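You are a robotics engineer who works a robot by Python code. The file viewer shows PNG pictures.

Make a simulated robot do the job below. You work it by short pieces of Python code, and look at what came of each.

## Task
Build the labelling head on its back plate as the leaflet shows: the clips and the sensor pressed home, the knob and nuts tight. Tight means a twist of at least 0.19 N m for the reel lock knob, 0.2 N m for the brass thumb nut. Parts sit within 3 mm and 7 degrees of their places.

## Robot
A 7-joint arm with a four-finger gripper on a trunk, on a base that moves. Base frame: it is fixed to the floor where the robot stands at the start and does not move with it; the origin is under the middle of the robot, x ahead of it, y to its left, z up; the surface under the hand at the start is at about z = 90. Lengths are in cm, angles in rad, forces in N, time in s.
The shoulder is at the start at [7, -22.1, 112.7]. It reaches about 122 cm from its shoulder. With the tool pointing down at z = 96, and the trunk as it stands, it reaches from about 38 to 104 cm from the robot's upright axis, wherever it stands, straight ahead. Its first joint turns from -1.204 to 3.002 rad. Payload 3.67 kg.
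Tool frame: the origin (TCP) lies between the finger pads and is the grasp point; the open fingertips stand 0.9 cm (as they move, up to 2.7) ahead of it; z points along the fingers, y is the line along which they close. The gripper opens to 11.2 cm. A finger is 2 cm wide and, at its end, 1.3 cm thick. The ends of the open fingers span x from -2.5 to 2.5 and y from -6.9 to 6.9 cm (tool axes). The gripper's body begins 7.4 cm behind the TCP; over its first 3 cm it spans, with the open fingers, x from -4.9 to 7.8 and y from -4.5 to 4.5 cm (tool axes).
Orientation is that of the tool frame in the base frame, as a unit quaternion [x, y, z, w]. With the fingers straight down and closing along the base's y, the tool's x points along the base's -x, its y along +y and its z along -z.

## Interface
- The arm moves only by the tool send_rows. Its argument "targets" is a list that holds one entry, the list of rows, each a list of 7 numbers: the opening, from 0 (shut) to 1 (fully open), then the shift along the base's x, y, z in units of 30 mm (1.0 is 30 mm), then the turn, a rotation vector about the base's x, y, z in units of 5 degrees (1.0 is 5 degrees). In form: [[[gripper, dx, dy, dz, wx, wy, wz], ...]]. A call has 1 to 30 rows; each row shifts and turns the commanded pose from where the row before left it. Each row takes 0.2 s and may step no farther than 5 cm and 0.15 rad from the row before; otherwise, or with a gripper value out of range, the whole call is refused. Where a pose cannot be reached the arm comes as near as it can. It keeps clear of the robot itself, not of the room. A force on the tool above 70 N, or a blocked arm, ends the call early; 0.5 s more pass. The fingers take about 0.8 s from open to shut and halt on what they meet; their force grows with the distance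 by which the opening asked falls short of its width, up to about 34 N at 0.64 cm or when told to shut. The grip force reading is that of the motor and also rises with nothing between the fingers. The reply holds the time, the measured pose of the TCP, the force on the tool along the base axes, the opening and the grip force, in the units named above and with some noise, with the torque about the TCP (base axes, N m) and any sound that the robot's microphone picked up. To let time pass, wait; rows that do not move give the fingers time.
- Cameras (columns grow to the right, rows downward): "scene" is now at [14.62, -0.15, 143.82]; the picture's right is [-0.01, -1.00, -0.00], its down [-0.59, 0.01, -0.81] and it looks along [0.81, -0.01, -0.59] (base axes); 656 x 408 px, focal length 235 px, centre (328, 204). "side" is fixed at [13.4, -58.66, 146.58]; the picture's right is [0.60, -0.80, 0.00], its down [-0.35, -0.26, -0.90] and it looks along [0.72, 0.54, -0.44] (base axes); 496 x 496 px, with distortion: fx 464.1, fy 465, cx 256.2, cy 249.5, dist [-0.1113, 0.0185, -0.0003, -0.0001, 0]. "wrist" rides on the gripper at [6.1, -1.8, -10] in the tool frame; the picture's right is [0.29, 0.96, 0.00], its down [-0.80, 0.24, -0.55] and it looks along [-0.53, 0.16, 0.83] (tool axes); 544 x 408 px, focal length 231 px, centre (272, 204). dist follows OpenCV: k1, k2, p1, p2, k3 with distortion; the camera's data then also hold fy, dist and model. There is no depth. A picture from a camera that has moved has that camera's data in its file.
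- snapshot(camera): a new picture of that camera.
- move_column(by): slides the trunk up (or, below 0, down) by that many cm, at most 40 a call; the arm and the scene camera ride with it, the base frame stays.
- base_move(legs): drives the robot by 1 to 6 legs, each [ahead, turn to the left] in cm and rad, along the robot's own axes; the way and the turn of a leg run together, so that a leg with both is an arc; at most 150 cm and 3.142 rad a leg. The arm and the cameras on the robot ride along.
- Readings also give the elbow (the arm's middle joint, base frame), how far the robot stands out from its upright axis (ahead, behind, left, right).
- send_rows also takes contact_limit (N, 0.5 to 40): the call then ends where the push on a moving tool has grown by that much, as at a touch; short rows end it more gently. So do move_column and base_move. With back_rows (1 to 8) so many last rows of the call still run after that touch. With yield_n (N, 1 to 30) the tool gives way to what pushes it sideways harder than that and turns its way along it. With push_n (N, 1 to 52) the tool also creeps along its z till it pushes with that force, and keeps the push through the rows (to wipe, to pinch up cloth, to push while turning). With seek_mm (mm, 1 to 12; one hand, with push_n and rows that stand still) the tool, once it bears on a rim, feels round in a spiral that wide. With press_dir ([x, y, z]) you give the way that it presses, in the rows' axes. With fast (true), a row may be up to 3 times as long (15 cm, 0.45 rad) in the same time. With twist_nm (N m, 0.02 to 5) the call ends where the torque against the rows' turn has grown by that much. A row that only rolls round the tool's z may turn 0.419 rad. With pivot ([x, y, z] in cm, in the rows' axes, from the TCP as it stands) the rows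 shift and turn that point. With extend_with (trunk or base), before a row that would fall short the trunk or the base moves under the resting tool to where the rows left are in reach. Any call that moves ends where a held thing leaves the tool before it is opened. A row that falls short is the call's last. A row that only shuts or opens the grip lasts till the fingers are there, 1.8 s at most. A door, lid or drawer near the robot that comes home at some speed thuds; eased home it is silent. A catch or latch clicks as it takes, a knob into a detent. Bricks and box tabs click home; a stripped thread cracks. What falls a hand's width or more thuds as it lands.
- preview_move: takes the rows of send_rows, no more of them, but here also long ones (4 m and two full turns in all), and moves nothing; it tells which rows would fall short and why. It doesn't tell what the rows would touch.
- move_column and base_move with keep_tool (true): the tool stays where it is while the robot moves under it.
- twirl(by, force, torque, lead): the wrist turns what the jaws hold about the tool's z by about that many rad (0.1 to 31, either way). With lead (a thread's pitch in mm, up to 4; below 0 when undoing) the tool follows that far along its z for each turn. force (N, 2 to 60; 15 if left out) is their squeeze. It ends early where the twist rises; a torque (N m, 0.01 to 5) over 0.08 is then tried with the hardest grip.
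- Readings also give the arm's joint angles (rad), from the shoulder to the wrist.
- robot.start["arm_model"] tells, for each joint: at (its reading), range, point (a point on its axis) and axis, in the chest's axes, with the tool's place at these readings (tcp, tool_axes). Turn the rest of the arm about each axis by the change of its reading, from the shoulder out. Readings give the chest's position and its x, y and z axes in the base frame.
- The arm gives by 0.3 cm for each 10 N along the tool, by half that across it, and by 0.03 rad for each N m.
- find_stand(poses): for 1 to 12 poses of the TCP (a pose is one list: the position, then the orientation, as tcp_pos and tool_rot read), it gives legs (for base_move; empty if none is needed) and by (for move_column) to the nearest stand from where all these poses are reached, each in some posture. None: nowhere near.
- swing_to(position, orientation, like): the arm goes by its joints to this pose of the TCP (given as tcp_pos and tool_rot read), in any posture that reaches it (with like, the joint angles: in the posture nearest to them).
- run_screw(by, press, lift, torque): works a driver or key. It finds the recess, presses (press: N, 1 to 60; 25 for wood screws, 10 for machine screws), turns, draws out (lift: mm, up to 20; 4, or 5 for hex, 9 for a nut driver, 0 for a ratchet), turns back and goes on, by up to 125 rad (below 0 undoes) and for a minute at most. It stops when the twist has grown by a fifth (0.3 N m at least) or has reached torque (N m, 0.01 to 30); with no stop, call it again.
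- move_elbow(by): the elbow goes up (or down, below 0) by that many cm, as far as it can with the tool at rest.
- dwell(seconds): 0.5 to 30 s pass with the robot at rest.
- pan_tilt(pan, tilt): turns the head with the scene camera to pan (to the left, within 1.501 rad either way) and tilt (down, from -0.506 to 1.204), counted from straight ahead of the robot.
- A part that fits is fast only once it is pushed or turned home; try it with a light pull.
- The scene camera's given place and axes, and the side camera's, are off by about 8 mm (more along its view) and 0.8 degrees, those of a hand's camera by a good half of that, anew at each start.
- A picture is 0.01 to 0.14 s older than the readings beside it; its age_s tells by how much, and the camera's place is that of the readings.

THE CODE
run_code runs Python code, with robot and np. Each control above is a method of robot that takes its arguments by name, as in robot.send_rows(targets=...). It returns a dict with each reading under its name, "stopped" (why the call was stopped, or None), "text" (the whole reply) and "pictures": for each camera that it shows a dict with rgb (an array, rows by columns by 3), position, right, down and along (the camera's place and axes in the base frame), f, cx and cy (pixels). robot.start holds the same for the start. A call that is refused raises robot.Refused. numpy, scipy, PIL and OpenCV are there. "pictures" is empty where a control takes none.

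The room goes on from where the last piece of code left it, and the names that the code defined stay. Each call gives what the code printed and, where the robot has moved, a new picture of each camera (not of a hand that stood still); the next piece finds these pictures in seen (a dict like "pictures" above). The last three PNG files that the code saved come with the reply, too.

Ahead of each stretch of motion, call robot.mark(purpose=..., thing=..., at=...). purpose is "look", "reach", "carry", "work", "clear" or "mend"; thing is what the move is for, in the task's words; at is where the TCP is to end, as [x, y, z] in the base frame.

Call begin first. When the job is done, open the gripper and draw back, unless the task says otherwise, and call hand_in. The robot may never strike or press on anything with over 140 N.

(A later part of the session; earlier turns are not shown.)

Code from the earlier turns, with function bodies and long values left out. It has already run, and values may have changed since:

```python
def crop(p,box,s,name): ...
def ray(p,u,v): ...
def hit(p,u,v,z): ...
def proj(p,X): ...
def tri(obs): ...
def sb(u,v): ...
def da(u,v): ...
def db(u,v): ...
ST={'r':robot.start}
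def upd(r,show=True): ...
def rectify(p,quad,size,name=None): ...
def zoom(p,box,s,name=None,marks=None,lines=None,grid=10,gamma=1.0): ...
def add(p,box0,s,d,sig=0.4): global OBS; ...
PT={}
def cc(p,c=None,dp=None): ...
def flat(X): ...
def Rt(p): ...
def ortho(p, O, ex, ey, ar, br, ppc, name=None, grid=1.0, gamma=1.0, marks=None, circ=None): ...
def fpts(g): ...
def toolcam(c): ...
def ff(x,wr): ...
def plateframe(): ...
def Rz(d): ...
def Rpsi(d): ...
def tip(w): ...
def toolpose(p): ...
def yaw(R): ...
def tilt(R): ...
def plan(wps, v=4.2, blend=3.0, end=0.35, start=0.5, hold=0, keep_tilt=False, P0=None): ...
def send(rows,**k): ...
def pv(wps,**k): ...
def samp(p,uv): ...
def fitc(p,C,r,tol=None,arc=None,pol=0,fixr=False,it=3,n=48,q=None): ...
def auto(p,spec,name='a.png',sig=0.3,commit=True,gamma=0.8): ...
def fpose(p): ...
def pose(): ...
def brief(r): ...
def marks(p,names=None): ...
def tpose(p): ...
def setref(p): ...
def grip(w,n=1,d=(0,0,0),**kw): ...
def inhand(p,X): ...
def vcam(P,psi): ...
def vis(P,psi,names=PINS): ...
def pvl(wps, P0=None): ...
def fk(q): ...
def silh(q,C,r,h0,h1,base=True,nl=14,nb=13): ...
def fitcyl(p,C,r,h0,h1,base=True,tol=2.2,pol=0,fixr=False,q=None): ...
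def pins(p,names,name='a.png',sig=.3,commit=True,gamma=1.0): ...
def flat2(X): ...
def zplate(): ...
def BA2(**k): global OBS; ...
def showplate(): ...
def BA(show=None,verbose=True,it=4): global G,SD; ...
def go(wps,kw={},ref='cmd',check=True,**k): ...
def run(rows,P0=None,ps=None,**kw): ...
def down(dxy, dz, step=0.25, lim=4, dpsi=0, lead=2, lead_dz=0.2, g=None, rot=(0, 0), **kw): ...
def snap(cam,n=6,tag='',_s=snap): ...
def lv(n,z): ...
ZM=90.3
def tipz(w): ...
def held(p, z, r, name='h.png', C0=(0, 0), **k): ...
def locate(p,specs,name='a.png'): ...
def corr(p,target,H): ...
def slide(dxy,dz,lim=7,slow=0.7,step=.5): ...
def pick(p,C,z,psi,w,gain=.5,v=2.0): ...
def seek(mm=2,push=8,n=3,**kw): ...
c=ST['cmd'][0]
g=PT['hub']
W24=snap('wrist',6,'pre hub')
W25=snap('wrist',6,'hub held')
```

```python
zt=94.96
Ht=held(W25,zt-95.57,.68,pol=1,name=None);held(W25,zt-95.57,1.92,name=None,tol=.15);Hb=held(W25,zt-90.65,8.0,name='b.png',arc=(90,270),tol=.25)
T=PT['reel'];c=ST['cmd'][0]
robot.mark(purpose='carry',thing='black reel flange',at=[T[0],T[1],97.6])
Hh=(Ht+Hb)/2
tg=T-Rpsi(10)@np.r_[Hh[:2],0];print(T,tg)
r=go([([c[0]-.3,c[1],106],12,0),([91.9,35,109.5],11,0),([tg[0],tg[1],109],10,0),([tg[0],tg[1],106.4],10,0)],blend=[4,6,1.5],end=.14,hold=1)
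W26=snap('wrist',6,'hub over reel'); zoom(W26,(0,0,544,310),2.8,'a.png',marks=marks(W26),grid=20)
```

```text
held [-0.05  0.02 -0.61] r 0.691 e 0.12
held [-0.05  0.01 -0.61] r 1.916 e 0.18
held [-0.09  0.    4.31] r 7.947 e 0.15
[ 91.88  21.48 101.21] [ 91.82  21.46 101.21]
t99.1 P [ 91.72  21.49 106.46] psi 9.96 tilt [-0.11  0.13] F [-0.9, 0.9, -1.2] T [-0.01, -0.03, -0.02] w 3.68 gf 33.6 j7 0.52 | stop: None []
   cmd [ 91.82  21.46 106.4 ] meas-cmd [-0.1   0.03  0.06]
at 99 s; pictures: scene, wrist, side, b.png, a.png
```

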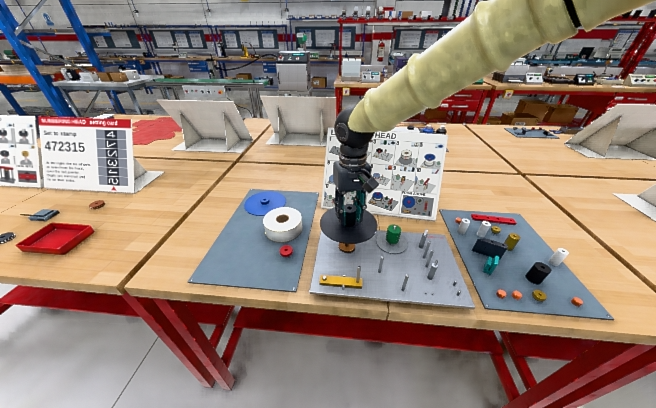

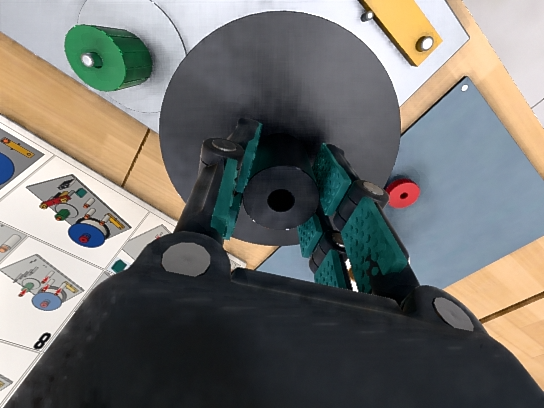

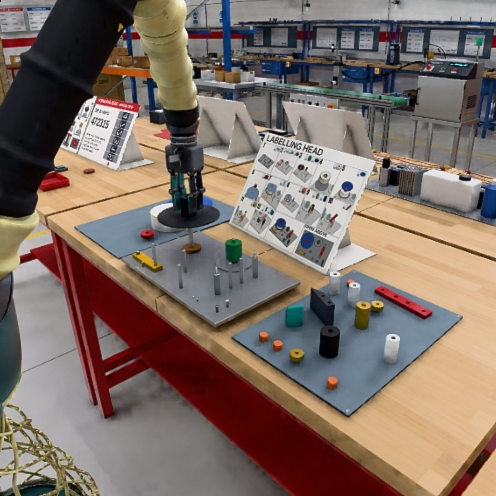

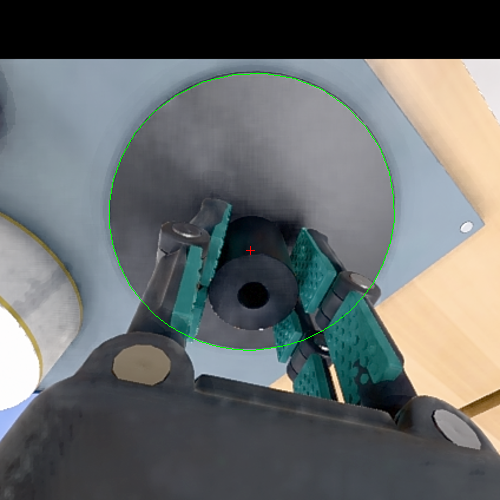

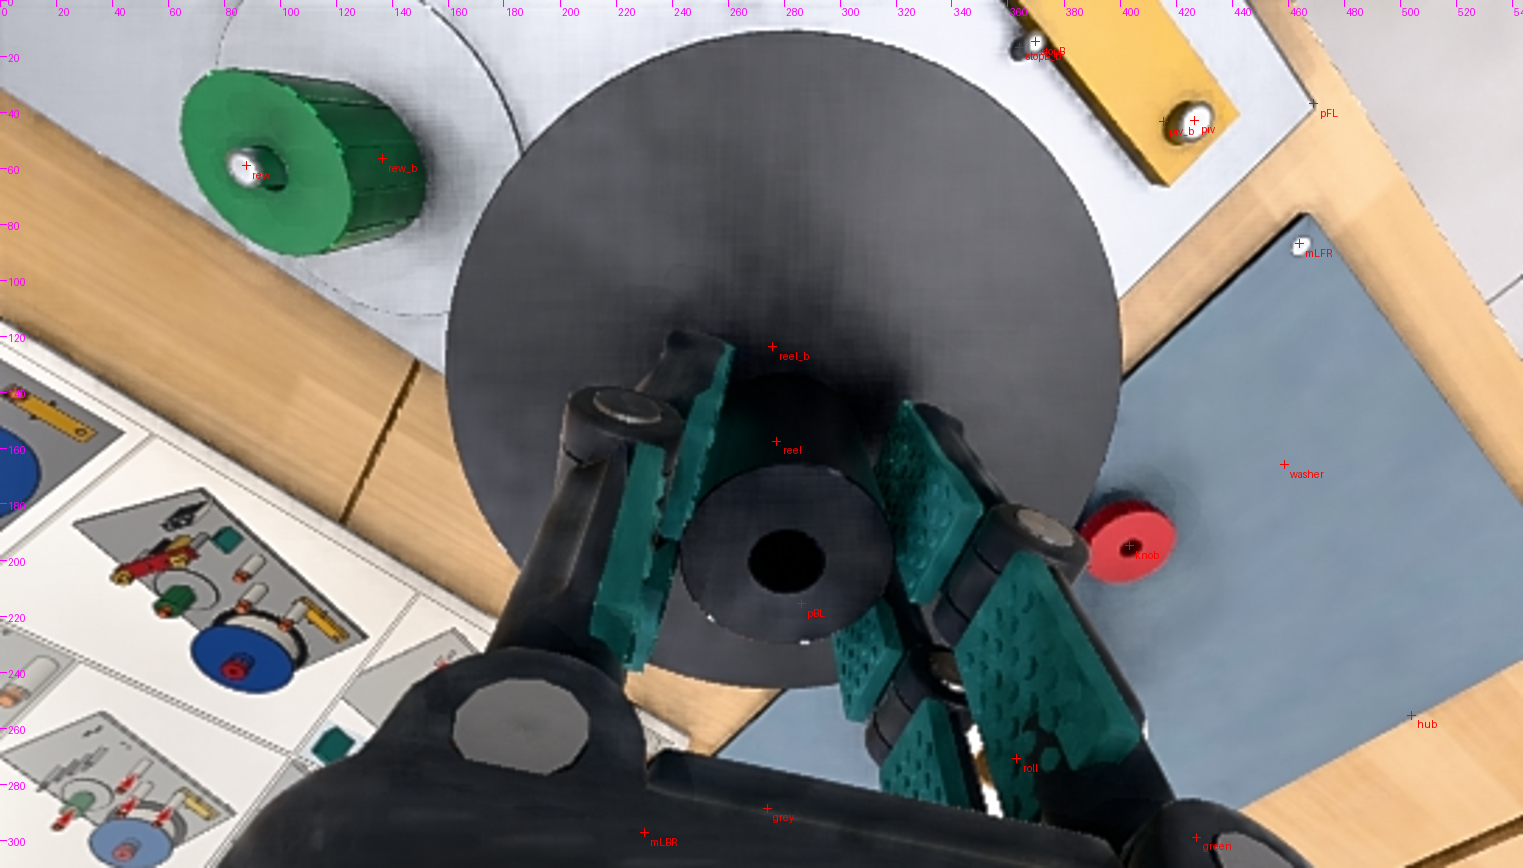

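```python
def loc(p,spec=None,pn=None,it=2):
    if spec: auto(p,spec,'b.png',sig=.3)
    if pn: pins(p,pn,'c.png')
    BA(show=p['id'],it=it); P,R=tpose(p); print('at',P,'psi %.2f'%yaw(R),tilt(R),'read',p['tcp'],'meas-chain',P-ST['cmd'][0] if ST['cmd'] is not None else None); return P,R
P,R=loc(W26,dict(rew=dict(r=.28,pol=-1,tol=.15,sig=.5),piv=dict(r=.38,pol=-1,tol=.14),stopB=dict(r=.19,pol=-1,tol=.12),mLFR=dict(r=.3,pol=-1,tol=.2),knob=dict(r=.46,pol=1,tol=.25)))
d=corr(W26,PT['reel'],[-.07,0.01,4.66])
assert np.abs(d[:2]).max()<.25
r=down(0.15*d[:2],2.9,step=.26,lead=1,lead_dz=0.1,lim=11)
```

```text
rew C [92.51  7.42 98.69] r 0.298 e 0.13 d [ 0.11 -0.05]
piv C [80.17 29.28 93.87] r 0.373 e 0.07 d [0.01 0.08]
stopB C [80.78 24.05 93.39] r 0.177 e 0.09 d [0.02 0.05]
mLFR C [80.15 37.47 90.2 ] r 0.291 e 0.08 d [0.02 0.14]
knob C [92.39 39.99 91.99] r 0.464 e 0.05 d [0.07 0.19]
wrist [-0.42  0.21 -0.4 ] [-0.12 -0.08 -0.46] delta [0.01 0.04 0.15] last step 0.013
40 wrist hub over reel n 5 rms 0.16 dp [-0.04 -0.02 -0.11] [-0.03  0.02 -0.03] []
at [ 91.67  21.46 106.34] psi 9.93 [-0.13  0.09] read [ 91.82  21.5  106.53] meas-chain [-0.14  0.   -0.06]
corr [ 0.16 -0.01 -0.47]
t101.8 P [ 91.89  21.38 103.8 ] psi 9.91 tilt [-0.26  0.13] F [0.7, 1.0, -1.5] T [0.01, -0.01, -0.03] w 3.68 gf 33.2 j7 0.53 | stop: None []
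   cmd [ 91.84  21.45 103.5 ] meas-cmd [ 0.06 -0.07  0.3 ]
at 102 s; pictures: scene, wrist, side, b.png
```

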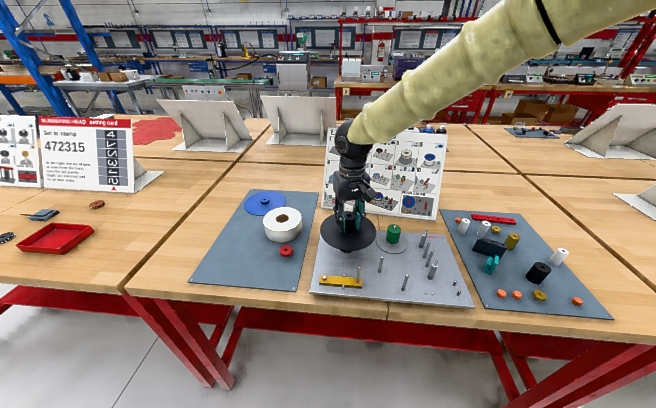

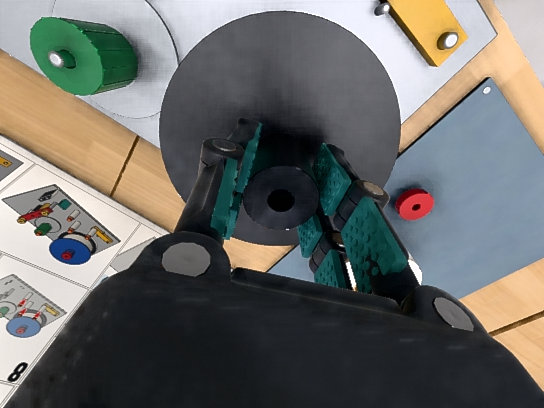

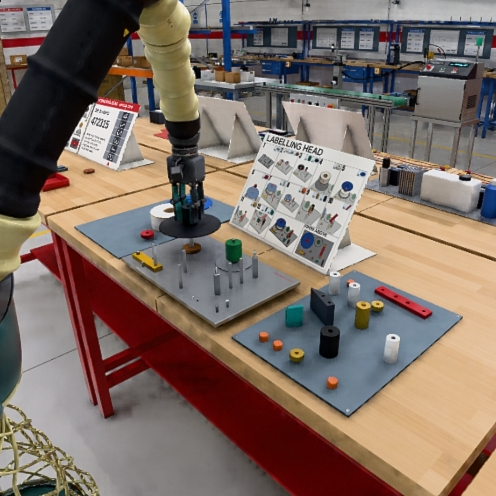

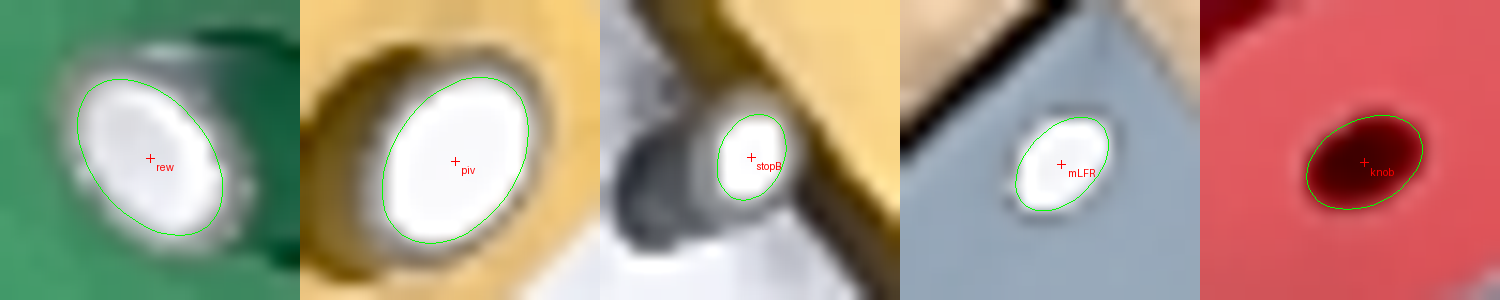

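```python
r=slide((0.01,0.01),6.05)
assert pose()[0][2]<97.9
robot.mark(purpose='clear',thing='black reel flange',at=[91.85,21.45,106])
if ST['cmd'] is None: ST['cmd']=(np.r_[91.85,21.46,pose()[0][2]],Rpsi(10))
r=grip(5.4)
c=ST['cmd'][0];g=PT['roll'];e=np.array([np.cos(np.radians(10)),np.sin(np.radians(10)),0]);a=g+6.1*e
robot.mark(purpose='reach',thing='label roll',at=[*(g+5.1*e)[:2],92.55])
r=go([([c[0],c[1],106.5],10,8),([104,36,106],10,11.2),([a[0],a[1],102],10,11.2),([a[0],a[1],97.8],10,11.2)],blend=[2.5,6,2.5],hold=1,end=.25)
W27=snap('wrist',6,'pre roll'); zoom(W27,(0,0,544,310),2.8,'a.png',marks=marks(W27),grid=20)
```

```text
t105.4 P [91.84 21.43 97.62] psi 9.81 tilt [-0.08 -0.03] F [1.1, 0.4, 2.8] T [-0.02, 0.01, 0.02] w 3.68 gf 33.4 j7 0.56 | stop: None ['mean force: [0.7, 0.14, 2.91]']
   cmd [91.85 21.46 97.45] meas-cmd [-0.01 -0.03  0.17]
t106.4 P [91.88 21.47 97.61] psi 9.81 tilt [-0.13  0.06] F [-0.2, 0.4, -0.1] T [0.01, 0.01, 0.0] w 5.41 gf 0.1 j7 0.56 | stop: None ['mean force: [-0.36, 0.02, -0.42]']
   cmd [91.85 21.46 97.45] meas-cmd [0.03 0.   0.16]
t109.4 P [109.19  42.46  97.93] psi 10.01 tilt [-0.16  0.09] F [0.5, 0.6, -0.1] T [-0.02, 0.0, 0.0] w 11.1 gf 0.0 j7 0.53 | stop: None []
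   cmd [109.45  42.33  97.8 ] meas-cmd [-0.26  0.14  0.13]
at 109 s; pictures: scene, wrist, side, a.png
```

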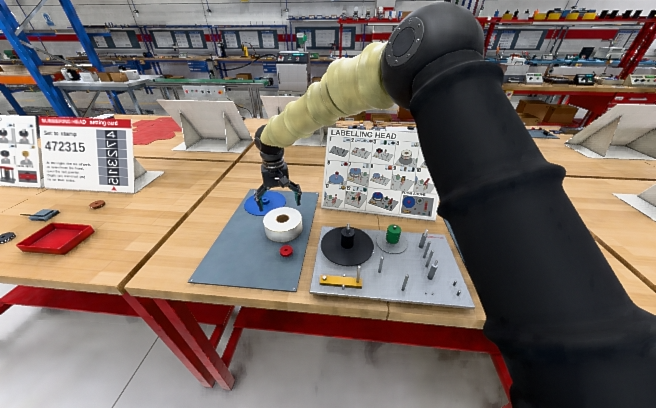

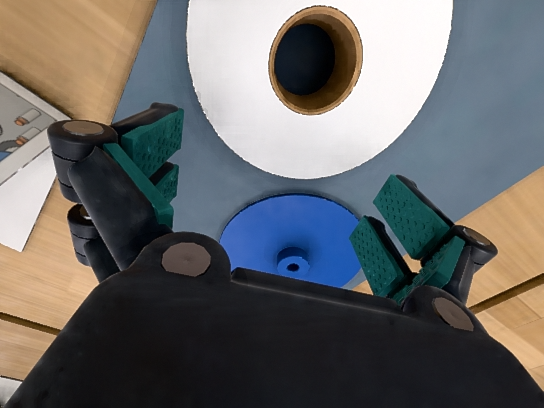

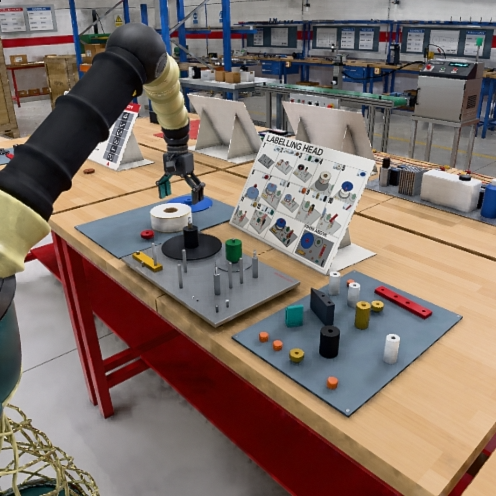

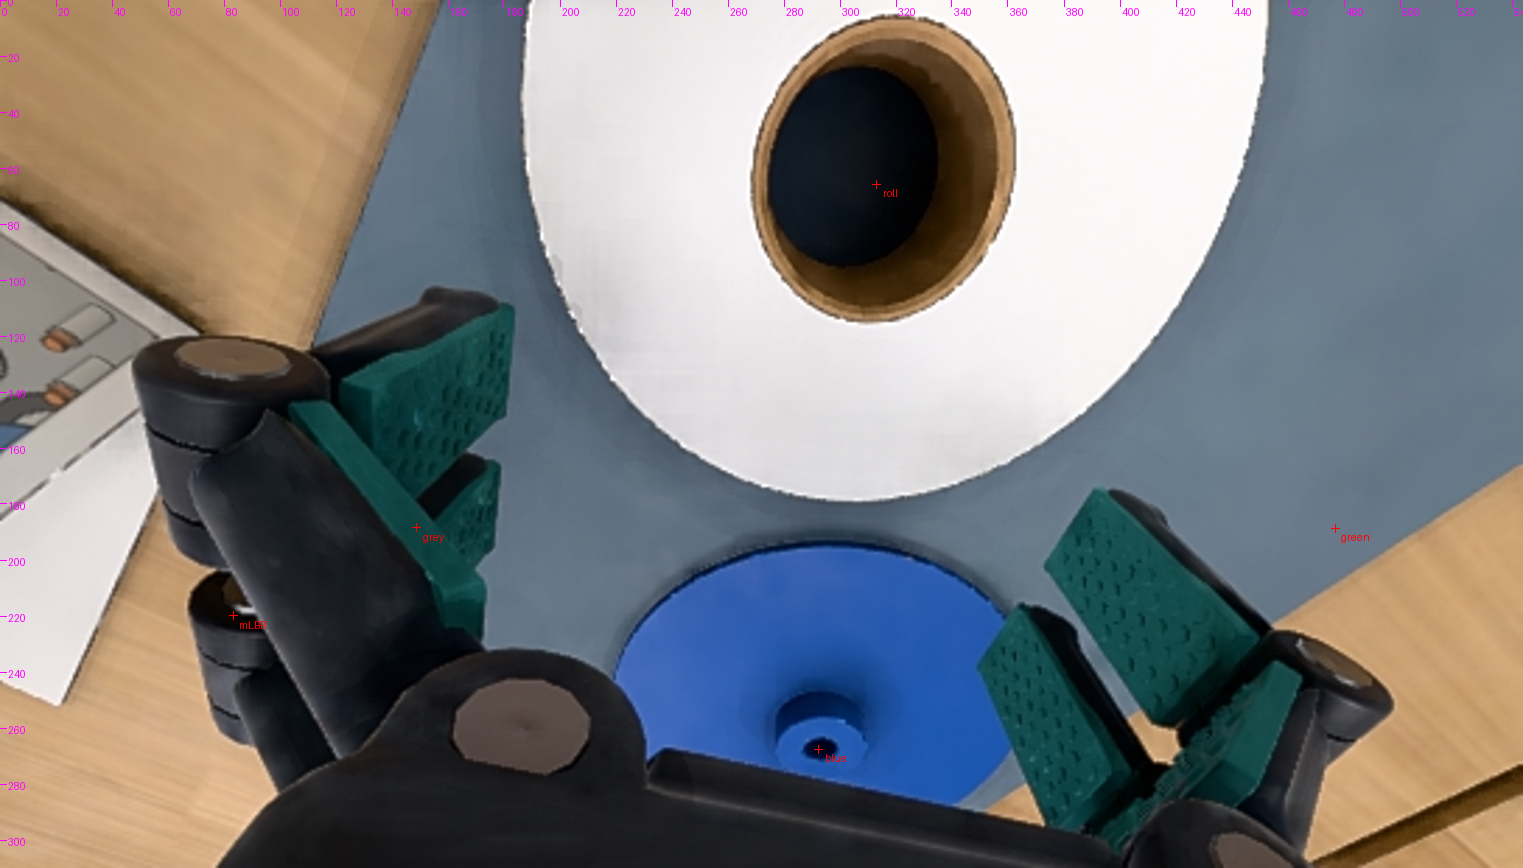

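```python
P,R=loc(W27,dict(roll=dict(r=2.29,pol=1,tol=.15),blue=dict(r=.62,pol=1,tol=.2)))
print(PT['roll'],inhand(W27,PT['roll']))
o=auto(W27,dict(roll=dict(r=6.2,tol=.2,pol=-1,arc=(-90,110)),rollI=dict(C=PT['roll'],r=2.0,tol=.1,pol=1),rollB=dict(C=lv('roll',ZM),r=2.0,tol=.15,pol=1,arc=(0,200))),'a.png',commit=False)
ortho(W27,[0,0,PT['roll'][2]],[0,-1,0],[-1,0,0],(-49,-34),(-111,-99),90,'c.png',circ=[(-PT['roll'][1],-PT['roll'][0],6.2),(-PT['roll'][1],-PT['roll'][0],2.0)])
```

```text
roll C [103.42  41.37  95.13] r 2.308 e 0.07 d [-0.02  0.1 ]
blue C [119.59  49.75  91.95] r 0.611 e 0.10 d [-0.04  0.06]
wrist [-0.43  0.21 -0.4 ] [-0.12 -0.08 -0.46] delta [0.   0.04 0.15] last step 0.011
41 wrist pre roll n 2 rms 0.19 dp [ 0.01 -0.08  0.02] [-0.   -0.01  0.02] []
at [109.2   42.38  97.95] psi 10.03 [-0.15  0.09] read [109.43  42.43  98.03] meas-chain [-0.24  0.06  0.15]
[103.44  41.28  95.13] [ 5.86 -0.08  2.83]
roll C [103.44  41.29  95.13] r 6.211 e 0.14 d [0. 0.]
rollI C [103.44  41.27  95.13] r 2.009 e 0.07 d 
rollB C [103.43  41.3   90.3 ] r 2.037 e 0.09 d
at 109 s; pictures: b.png, a.png, c.png
```

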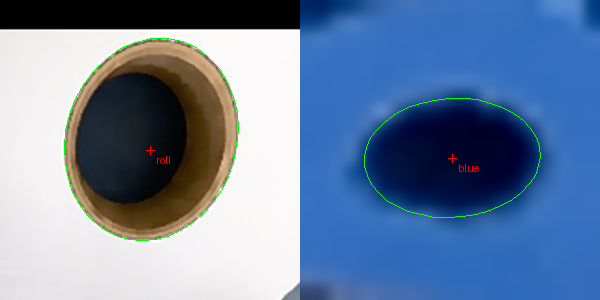

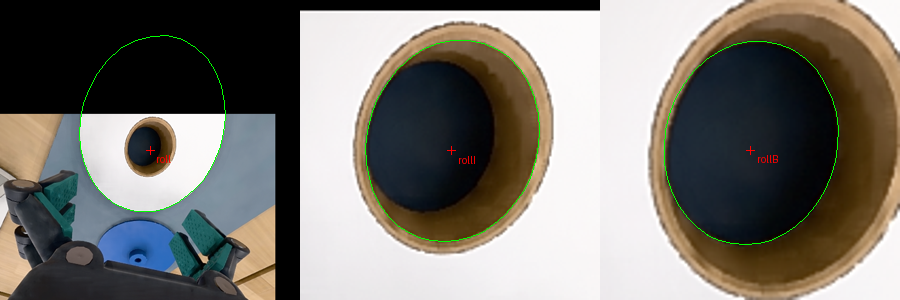

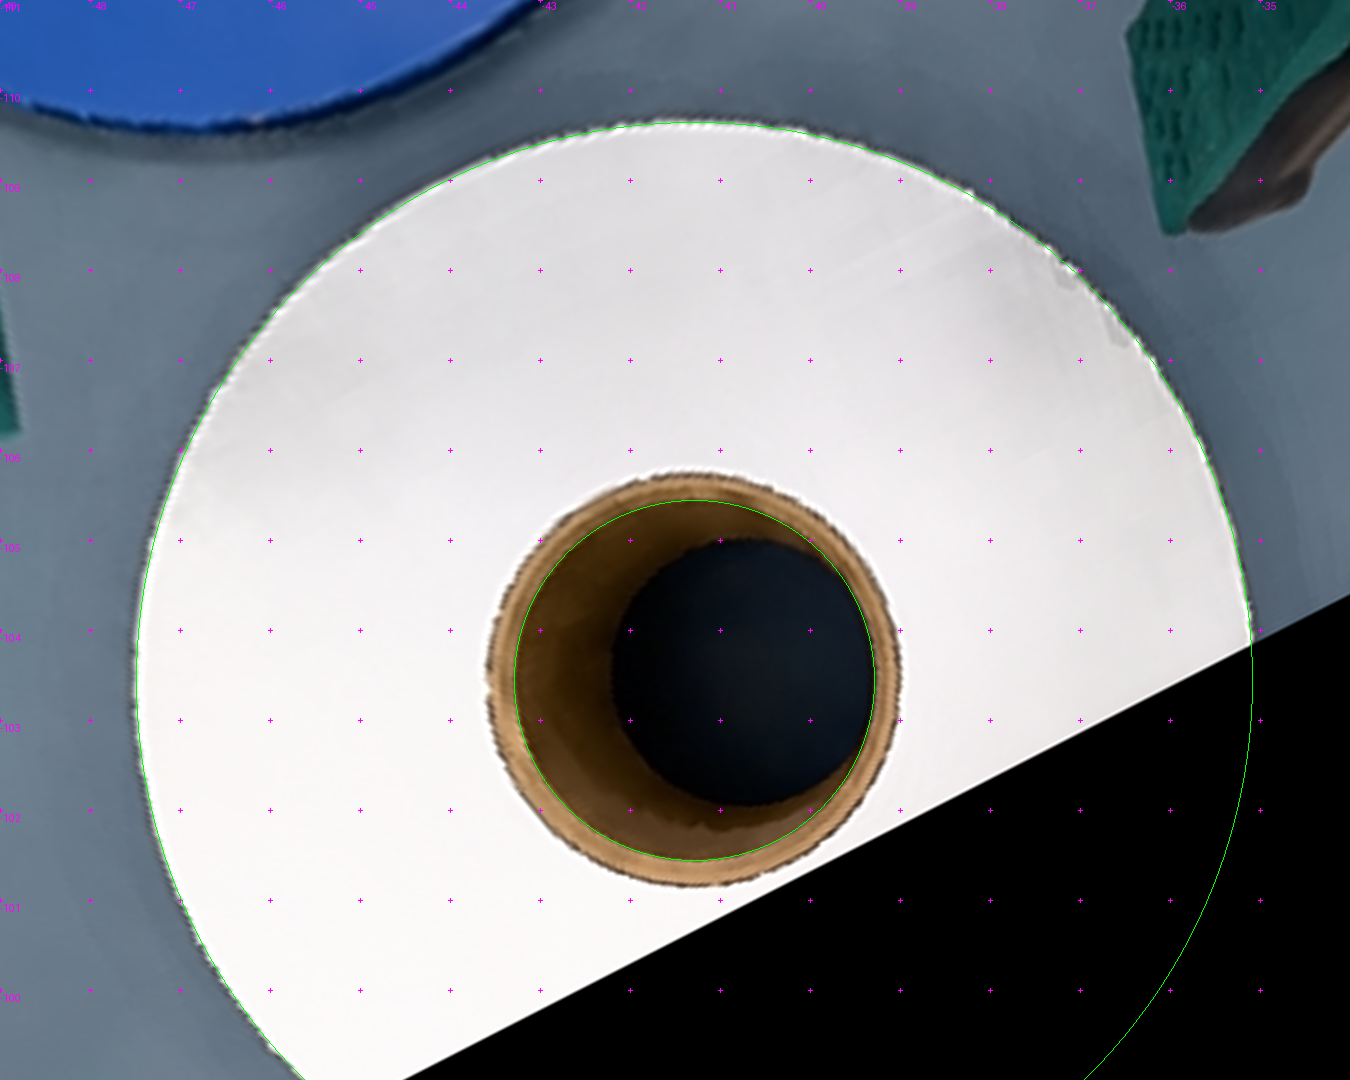

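```python
g=PT['roll'];a=g+6.1*e;b=g+5.0*e
r=go([([a[0],a[1],92.55],10,11.2),([b[0],b[1],92.55],10,11.2)],v=1.8,blend=.4,end=.12)
W28=snap('wrist',4,'roll touch')
r=grip(10.3,n=4)
W29=snap('wrist',6,'roll held')
for w in (W28,W29): held(w,-2.58,2.3,C0=(5.1,0),pol=1,tol=.35,name='a.png',arc=(-100,120),fixr=True)
zoom(W29,(0,0,544,310),2.8,'b.png')
```

```text
t111.2 P [108.19  42.19  92.7 ] psi 10.01 tilt [-0.16  0.14] F [1.2, 0.3, -1.7] T [-0.02, -0.07, 0.01] w 11.1 gf 0.5 j7 0.55 | stop: None []
   cmd [108.36  42.15  92.55] meas-cmd [-0.17  0.04  0.15]
t112.7 P [108.39  42.19  92.85] psi 10.11 tilt [-0.12 -0.12] F [1.2, -0.4, 4.7] T [-0.16, 0.03, 0.04] w 10.45 gf 10.7 j7 0.55 | stop: None ['mean force: [1.81, 0.29, 2.66]']
   cmd [108.36  42.15  92.55] meas-cmd [0.03 0.04 0.3 ]
held [ 5.1   0.01 -2.58] r 2.300 e 0.47
held [ 5.67 -0.07 -2.58] r 2.300 e 0.78
at 113 s; pictures: scene, wrist, side, a.png, b.png
```

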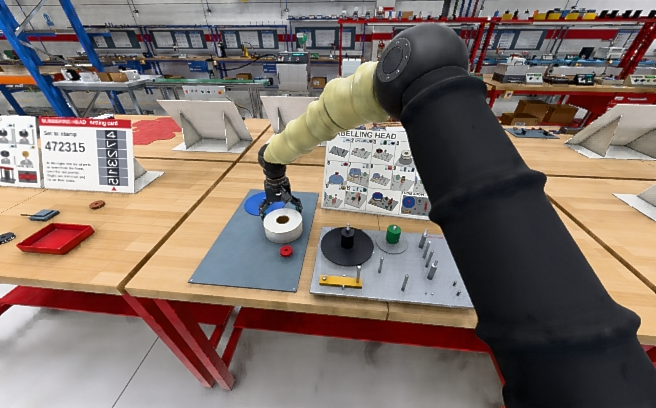

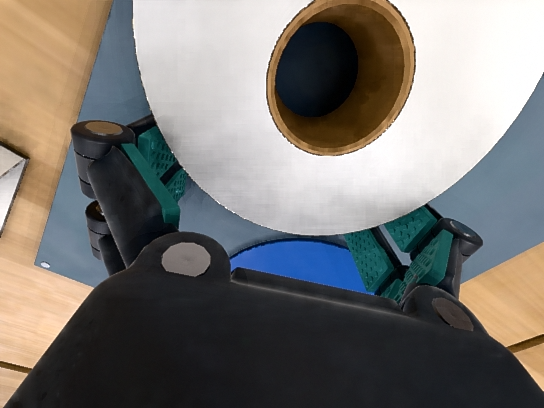

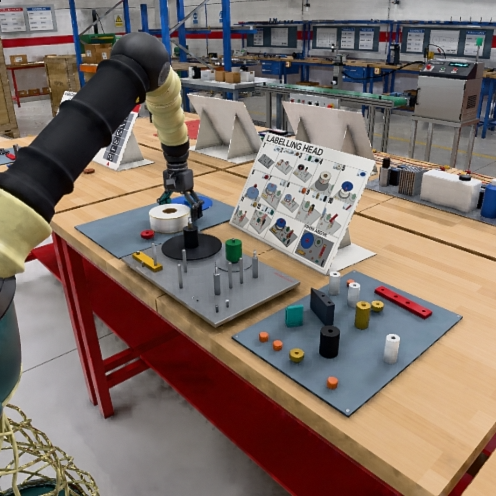

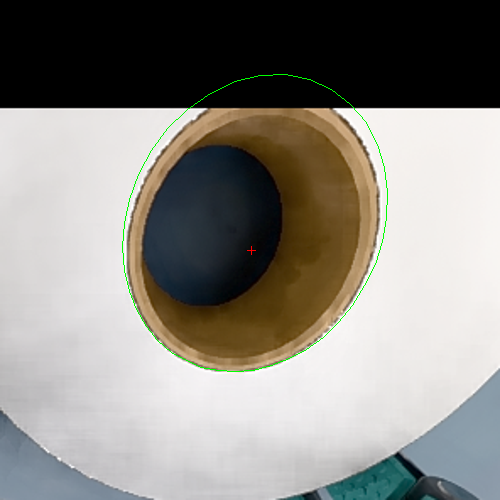

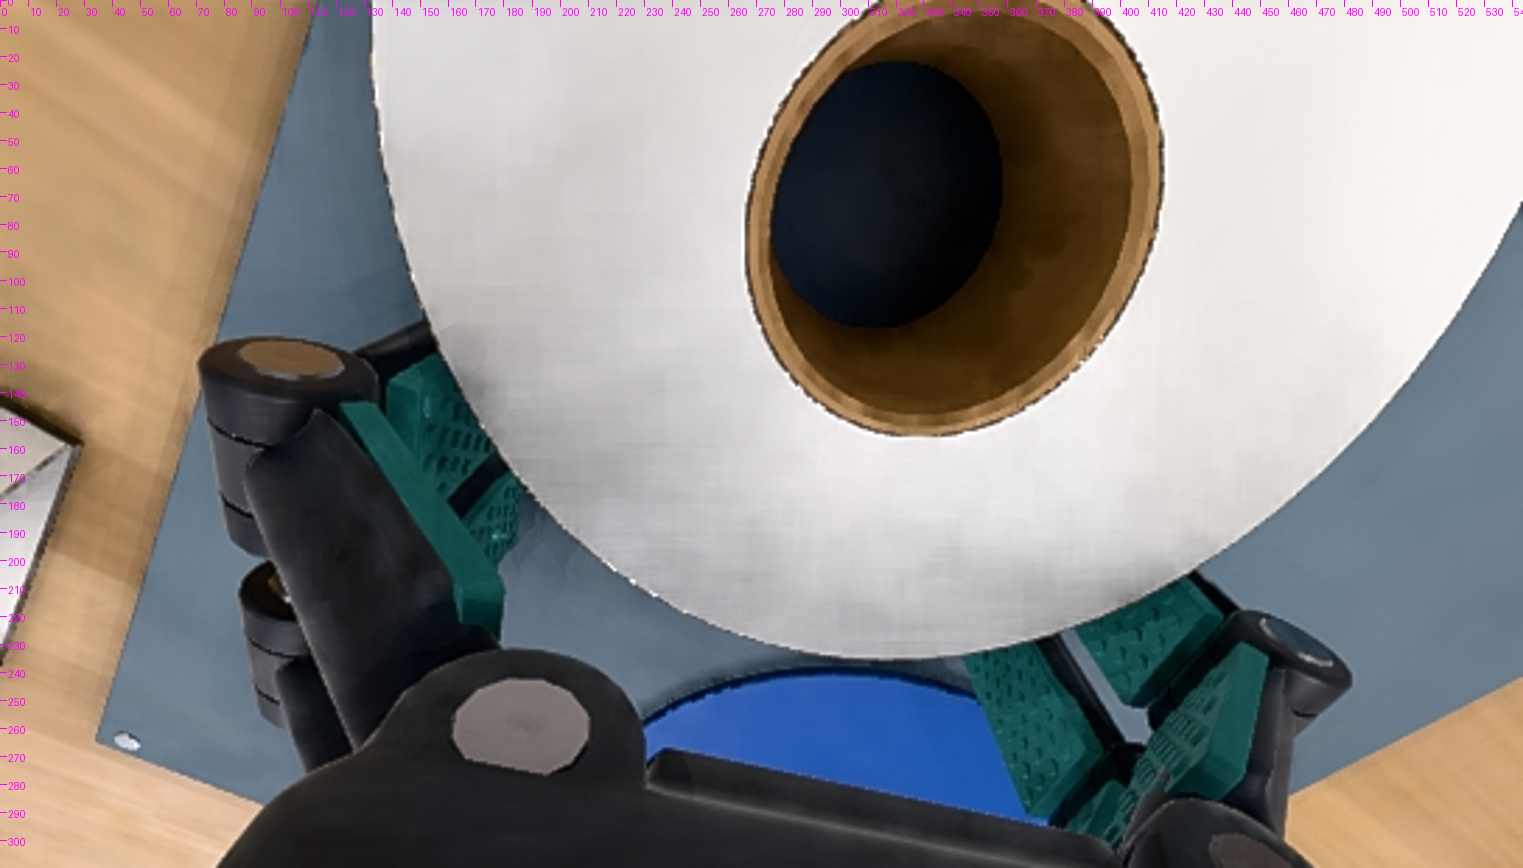

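```python
r=brief(robot.dwell(seconds=1.0))
W30=snap('wrist',6,'roll held')
for w,z in ((W28,-2.43),(W29,-2.3),(W30,-2.3)):
    held(w,z,2.3,C0=(5.1 if w is W28 else 5.7,0),pol=1,tol=.2,name='a.png',arc=(-100,120))
    held(w,z,6.2,C0=(5.1 if w is W28 else 5.7,0),pol=-1,tol=.25,name=None,arc=(-40,40),fixr=True)
zoom(W28,(0,0,544,310),2.8,'b.png')
```

```text
t113.7 P [108.37  42.2   92.84] psi 10.12 tilt [-0.16 -0.14] F [2.1, -0.3, 3.2] T [-0.14, 0.01, 0.04] w 10.38 gf 6.9 j7 0.55 | stop: None ['mean force: [2.27, -0.13, 3.16]']
held [ 5.04  0.06 -2.43] r 2.305 e 0.09
held [ 5.07  0.05 -2.43] r 6.200 e 0.17
held [ 5.57  0.02 -2.3 ] r 2.302 e 0.10
held [ 5.6   0.02 -2.3 ] r 6.200 e 0.25
held [ 5.58  0.02 -2.3 ] r 2.302 e 0.12
held [ 5.61  0.04 -2.3 ] r 6.200 e 0.24
at 114 s; pictures: scene, wrist, side, a.png, b.png
```

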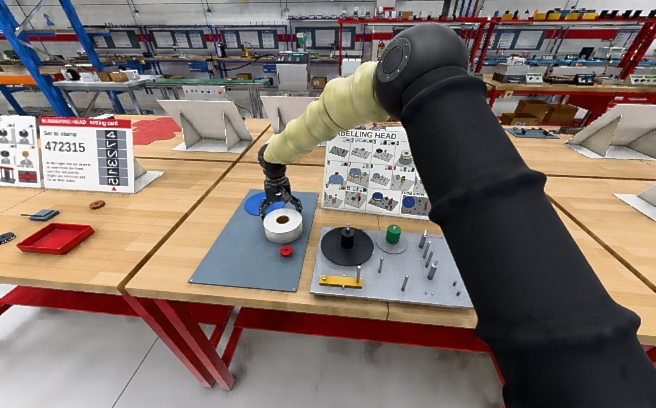

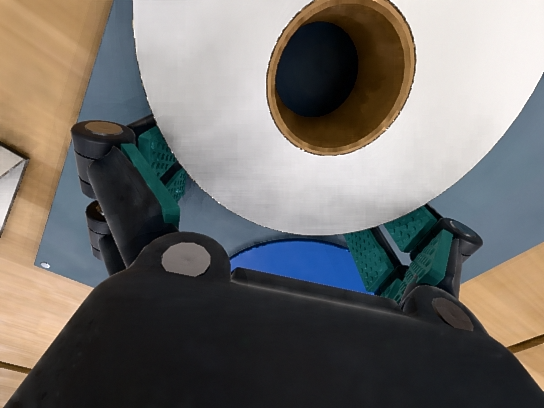

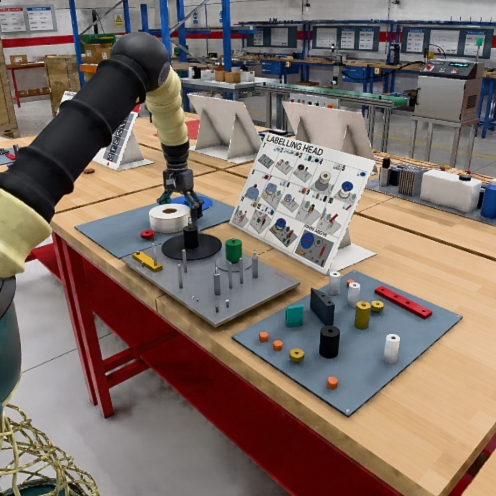

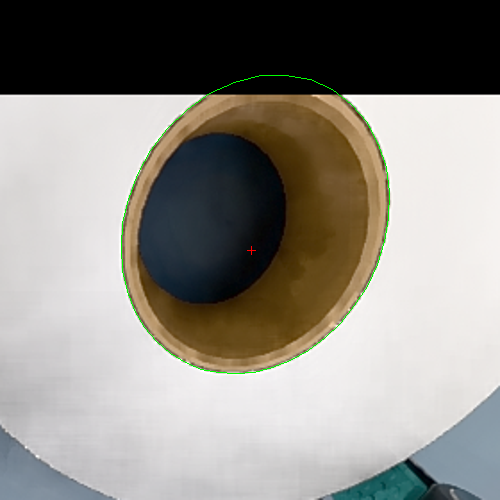

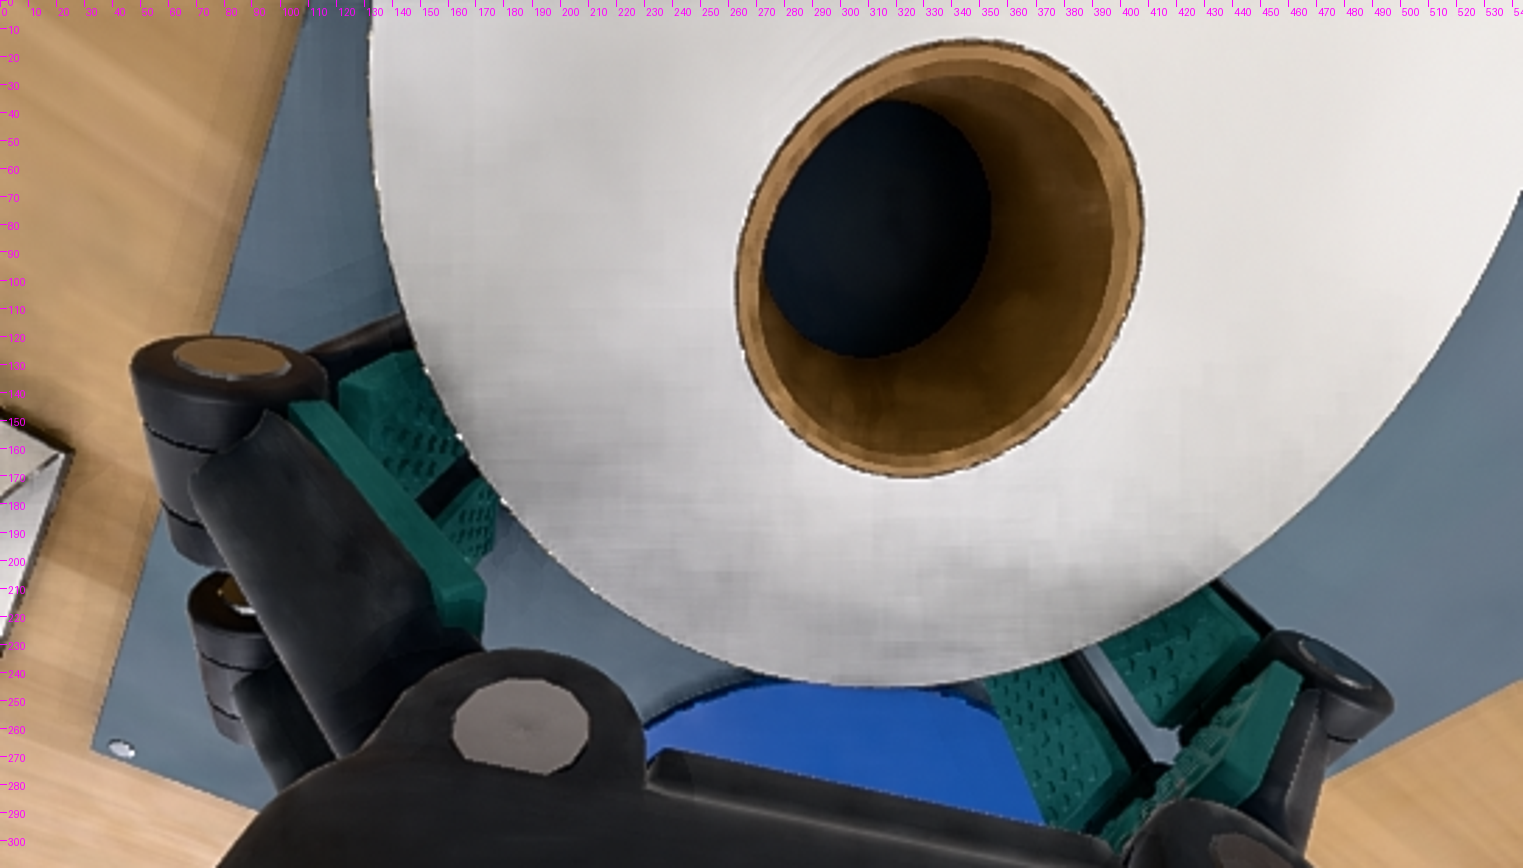

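```python
P,R=tpose(W30);RC=P+R@np.array([5.6,0.03,-2.3]);print(RC);RC[2]=PT['roll'][2]
TH=22;ey_=np.array([-e[1],e[0],0]);TL=TH*ey_;u_=-e
def wall(Ctop): return np.array(Ctop)+0.53*u_+3.93*ey_+[0,0,2.45]
a=wall(RC);c=ST['cmd'][0];print(a)
robot.mark(purpose='mend',thing='label roll',at=list(a))
r=grip(11.2)
r=go([([c[0]+.3,c[1],99],10,11.2),([a[0]+1.5,a[1]-1,103],10,6.0,TL*.8),([a[0],a[1],102.2],10,6.0,TL),([a[0],a[1],100.3],10,6.0,TL)],blend=[2,2,.8],v=3,hold=1,end=.2)
print(r['joint angles'])
W31=snap('wrist',6,'pre wall'); zoom(W31,(0,0,544,310),2.8,'a.png',marks=marks(W31),grid=20)
D31=snap('side',4);zoom(D31,(130,140,230,240),10,'b.png')
```

```text
[102.86  41.25  95.16]
[101.66  45.03  97.58]
t114.3 P [108.32  42.12  92.58] psi 9.74 tilt [-0.19 -0.2 ] F [-0.2, -0.4, -0.6] T [0.0, 0.02, 0.01] w 11.19 gf 0.2 j7 0.55 | stop: None ['mean force: [0.86, 0.28, 1.43]']
   cmd [108.36  42.15  92.55] meas-cmd [-0.05 -0.03  0.03]
t116.5 P [101.64  45.01 100.39] psi 9.81 tilt [-21.14  -3.96] F [-0.2, -0.3, -0.2] T [-0.01, -0.02, -0.02] w 6.04 gf 0.0 j7 0.52 | stop: None []
   cmd [101.66  45.03 100.3 ] meas-cmd [-0.01 -0.02  0.09]
[2.185, -0.15, 0.703, 1.237, -0.339, -1.429, 0.52]
at 117 s; pictures: scene, wrist, side, a.png, b.png
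```

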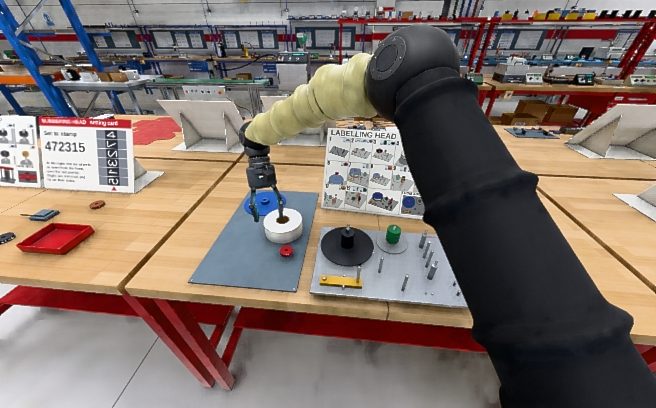

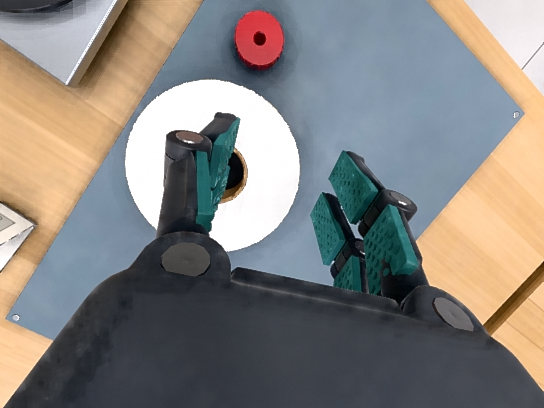

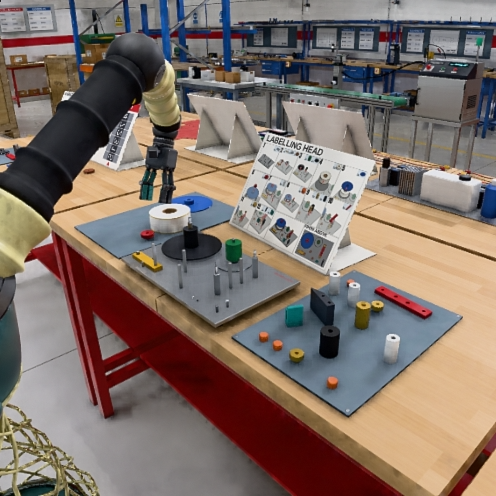

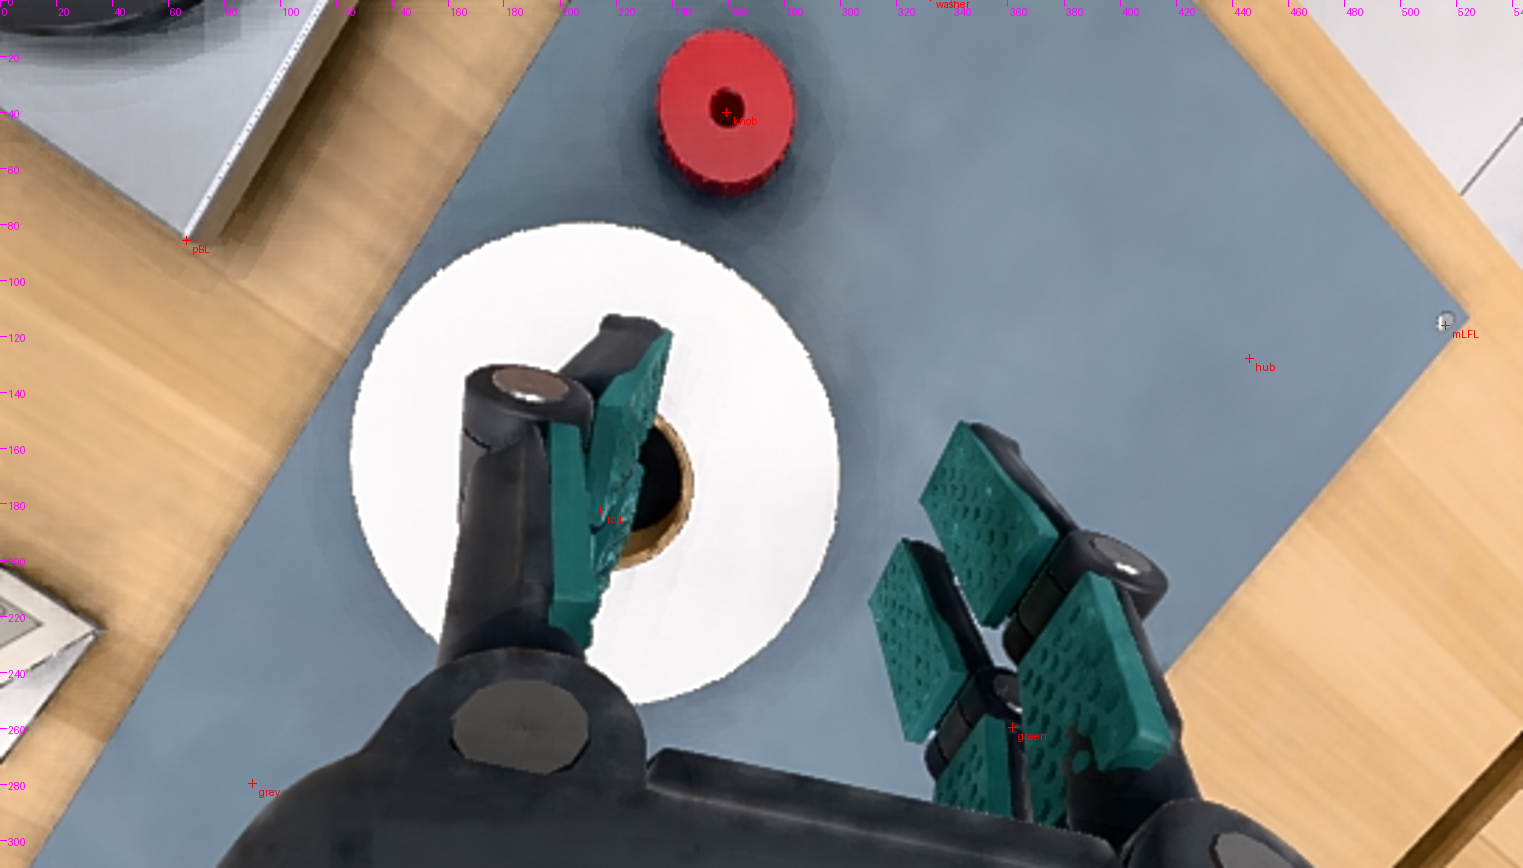

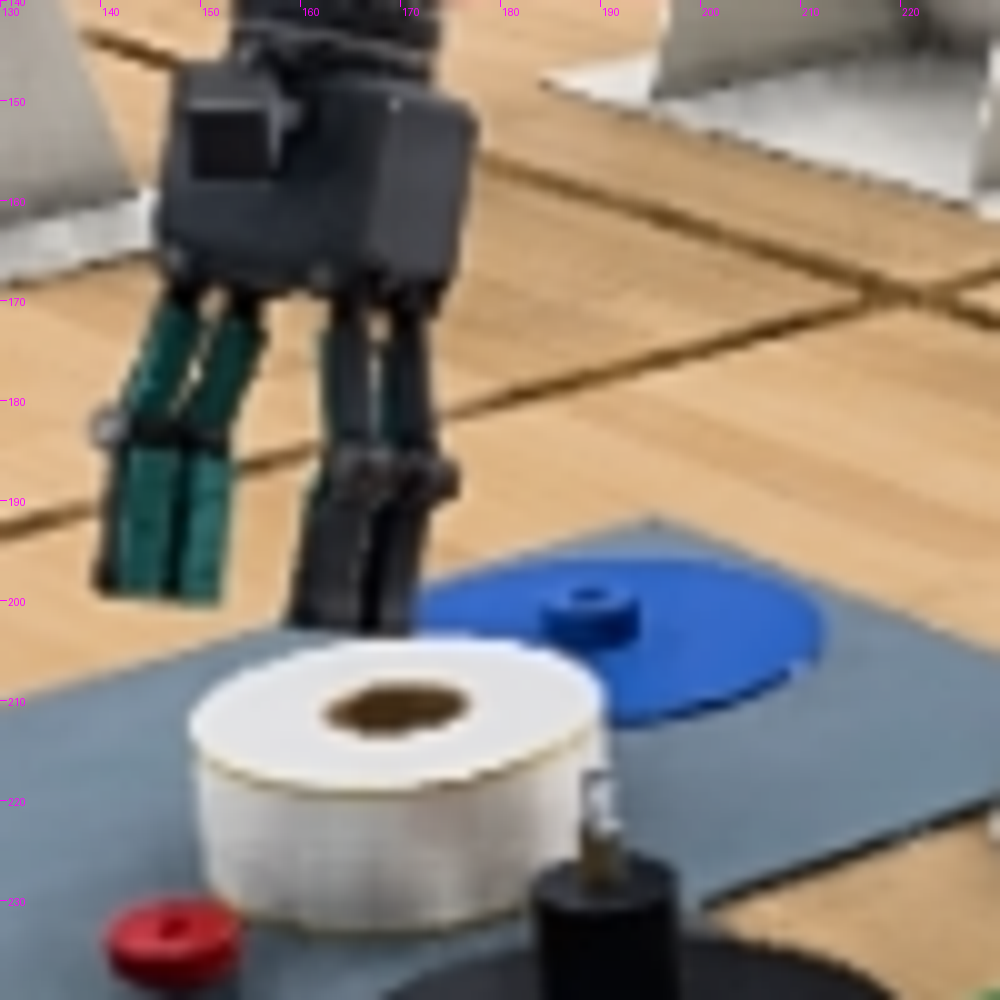

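```python
P,R=loc(W31,dict(knob=dict(r=.48,pol=1,tol=.25),mLFL=dict(r=.3,tol=.2,sig=.7),mLBR=dict(r=.3,pol=-1,tol=.25,sig=.5)))
o=auto(W31,dict(roll2=dict(C=RC,r=6.2,tol=.25,pol=-1,arc=(10,310))),'a.png',commit=False)
RC=o['roll2'][0];RC[2]=PT['roll'][2];a=wall(RC);print(a,ST['cmd'][0],PT['mLFR'],zplate())
```

```text
knob C [92.23 39.79 91.99] r 0.482 e 0.09 d [-0.09 -0.02]
mLFL C [85.32 65.22 90.19] r 0.285 e 0.11 d [-0.07 -0.08]
mLBR C [124.69  28.9   90.19] r 0.300 e 0.08 d [-0.13 -0.02]
wrist [-0.42  0.23 -0.43] [-0.13 -0.07 -0.47] delta [-0.    0.05  0.13] last step 0.005
45 wrist pre wall n 3 rms 0.10 dp [0.07 0.02 0.02] [ 0.01 -0.02  0.  ] []
at [101.72  45.04 100.42] psi 9.82 [-21.12  -3.94] read [101.85  45.08 100.63] meas-chain [0.06 0.01 0.12]
roll2 C [102.86  41.15  95.13] r 6.185 e 0.17 d 
[101.66  44.92  97.62] [101.66  45.03 100.3 ] [80.12 37.34 90.23] 92.10456412554083
at 117 s; pictures: b.png, a.png
```

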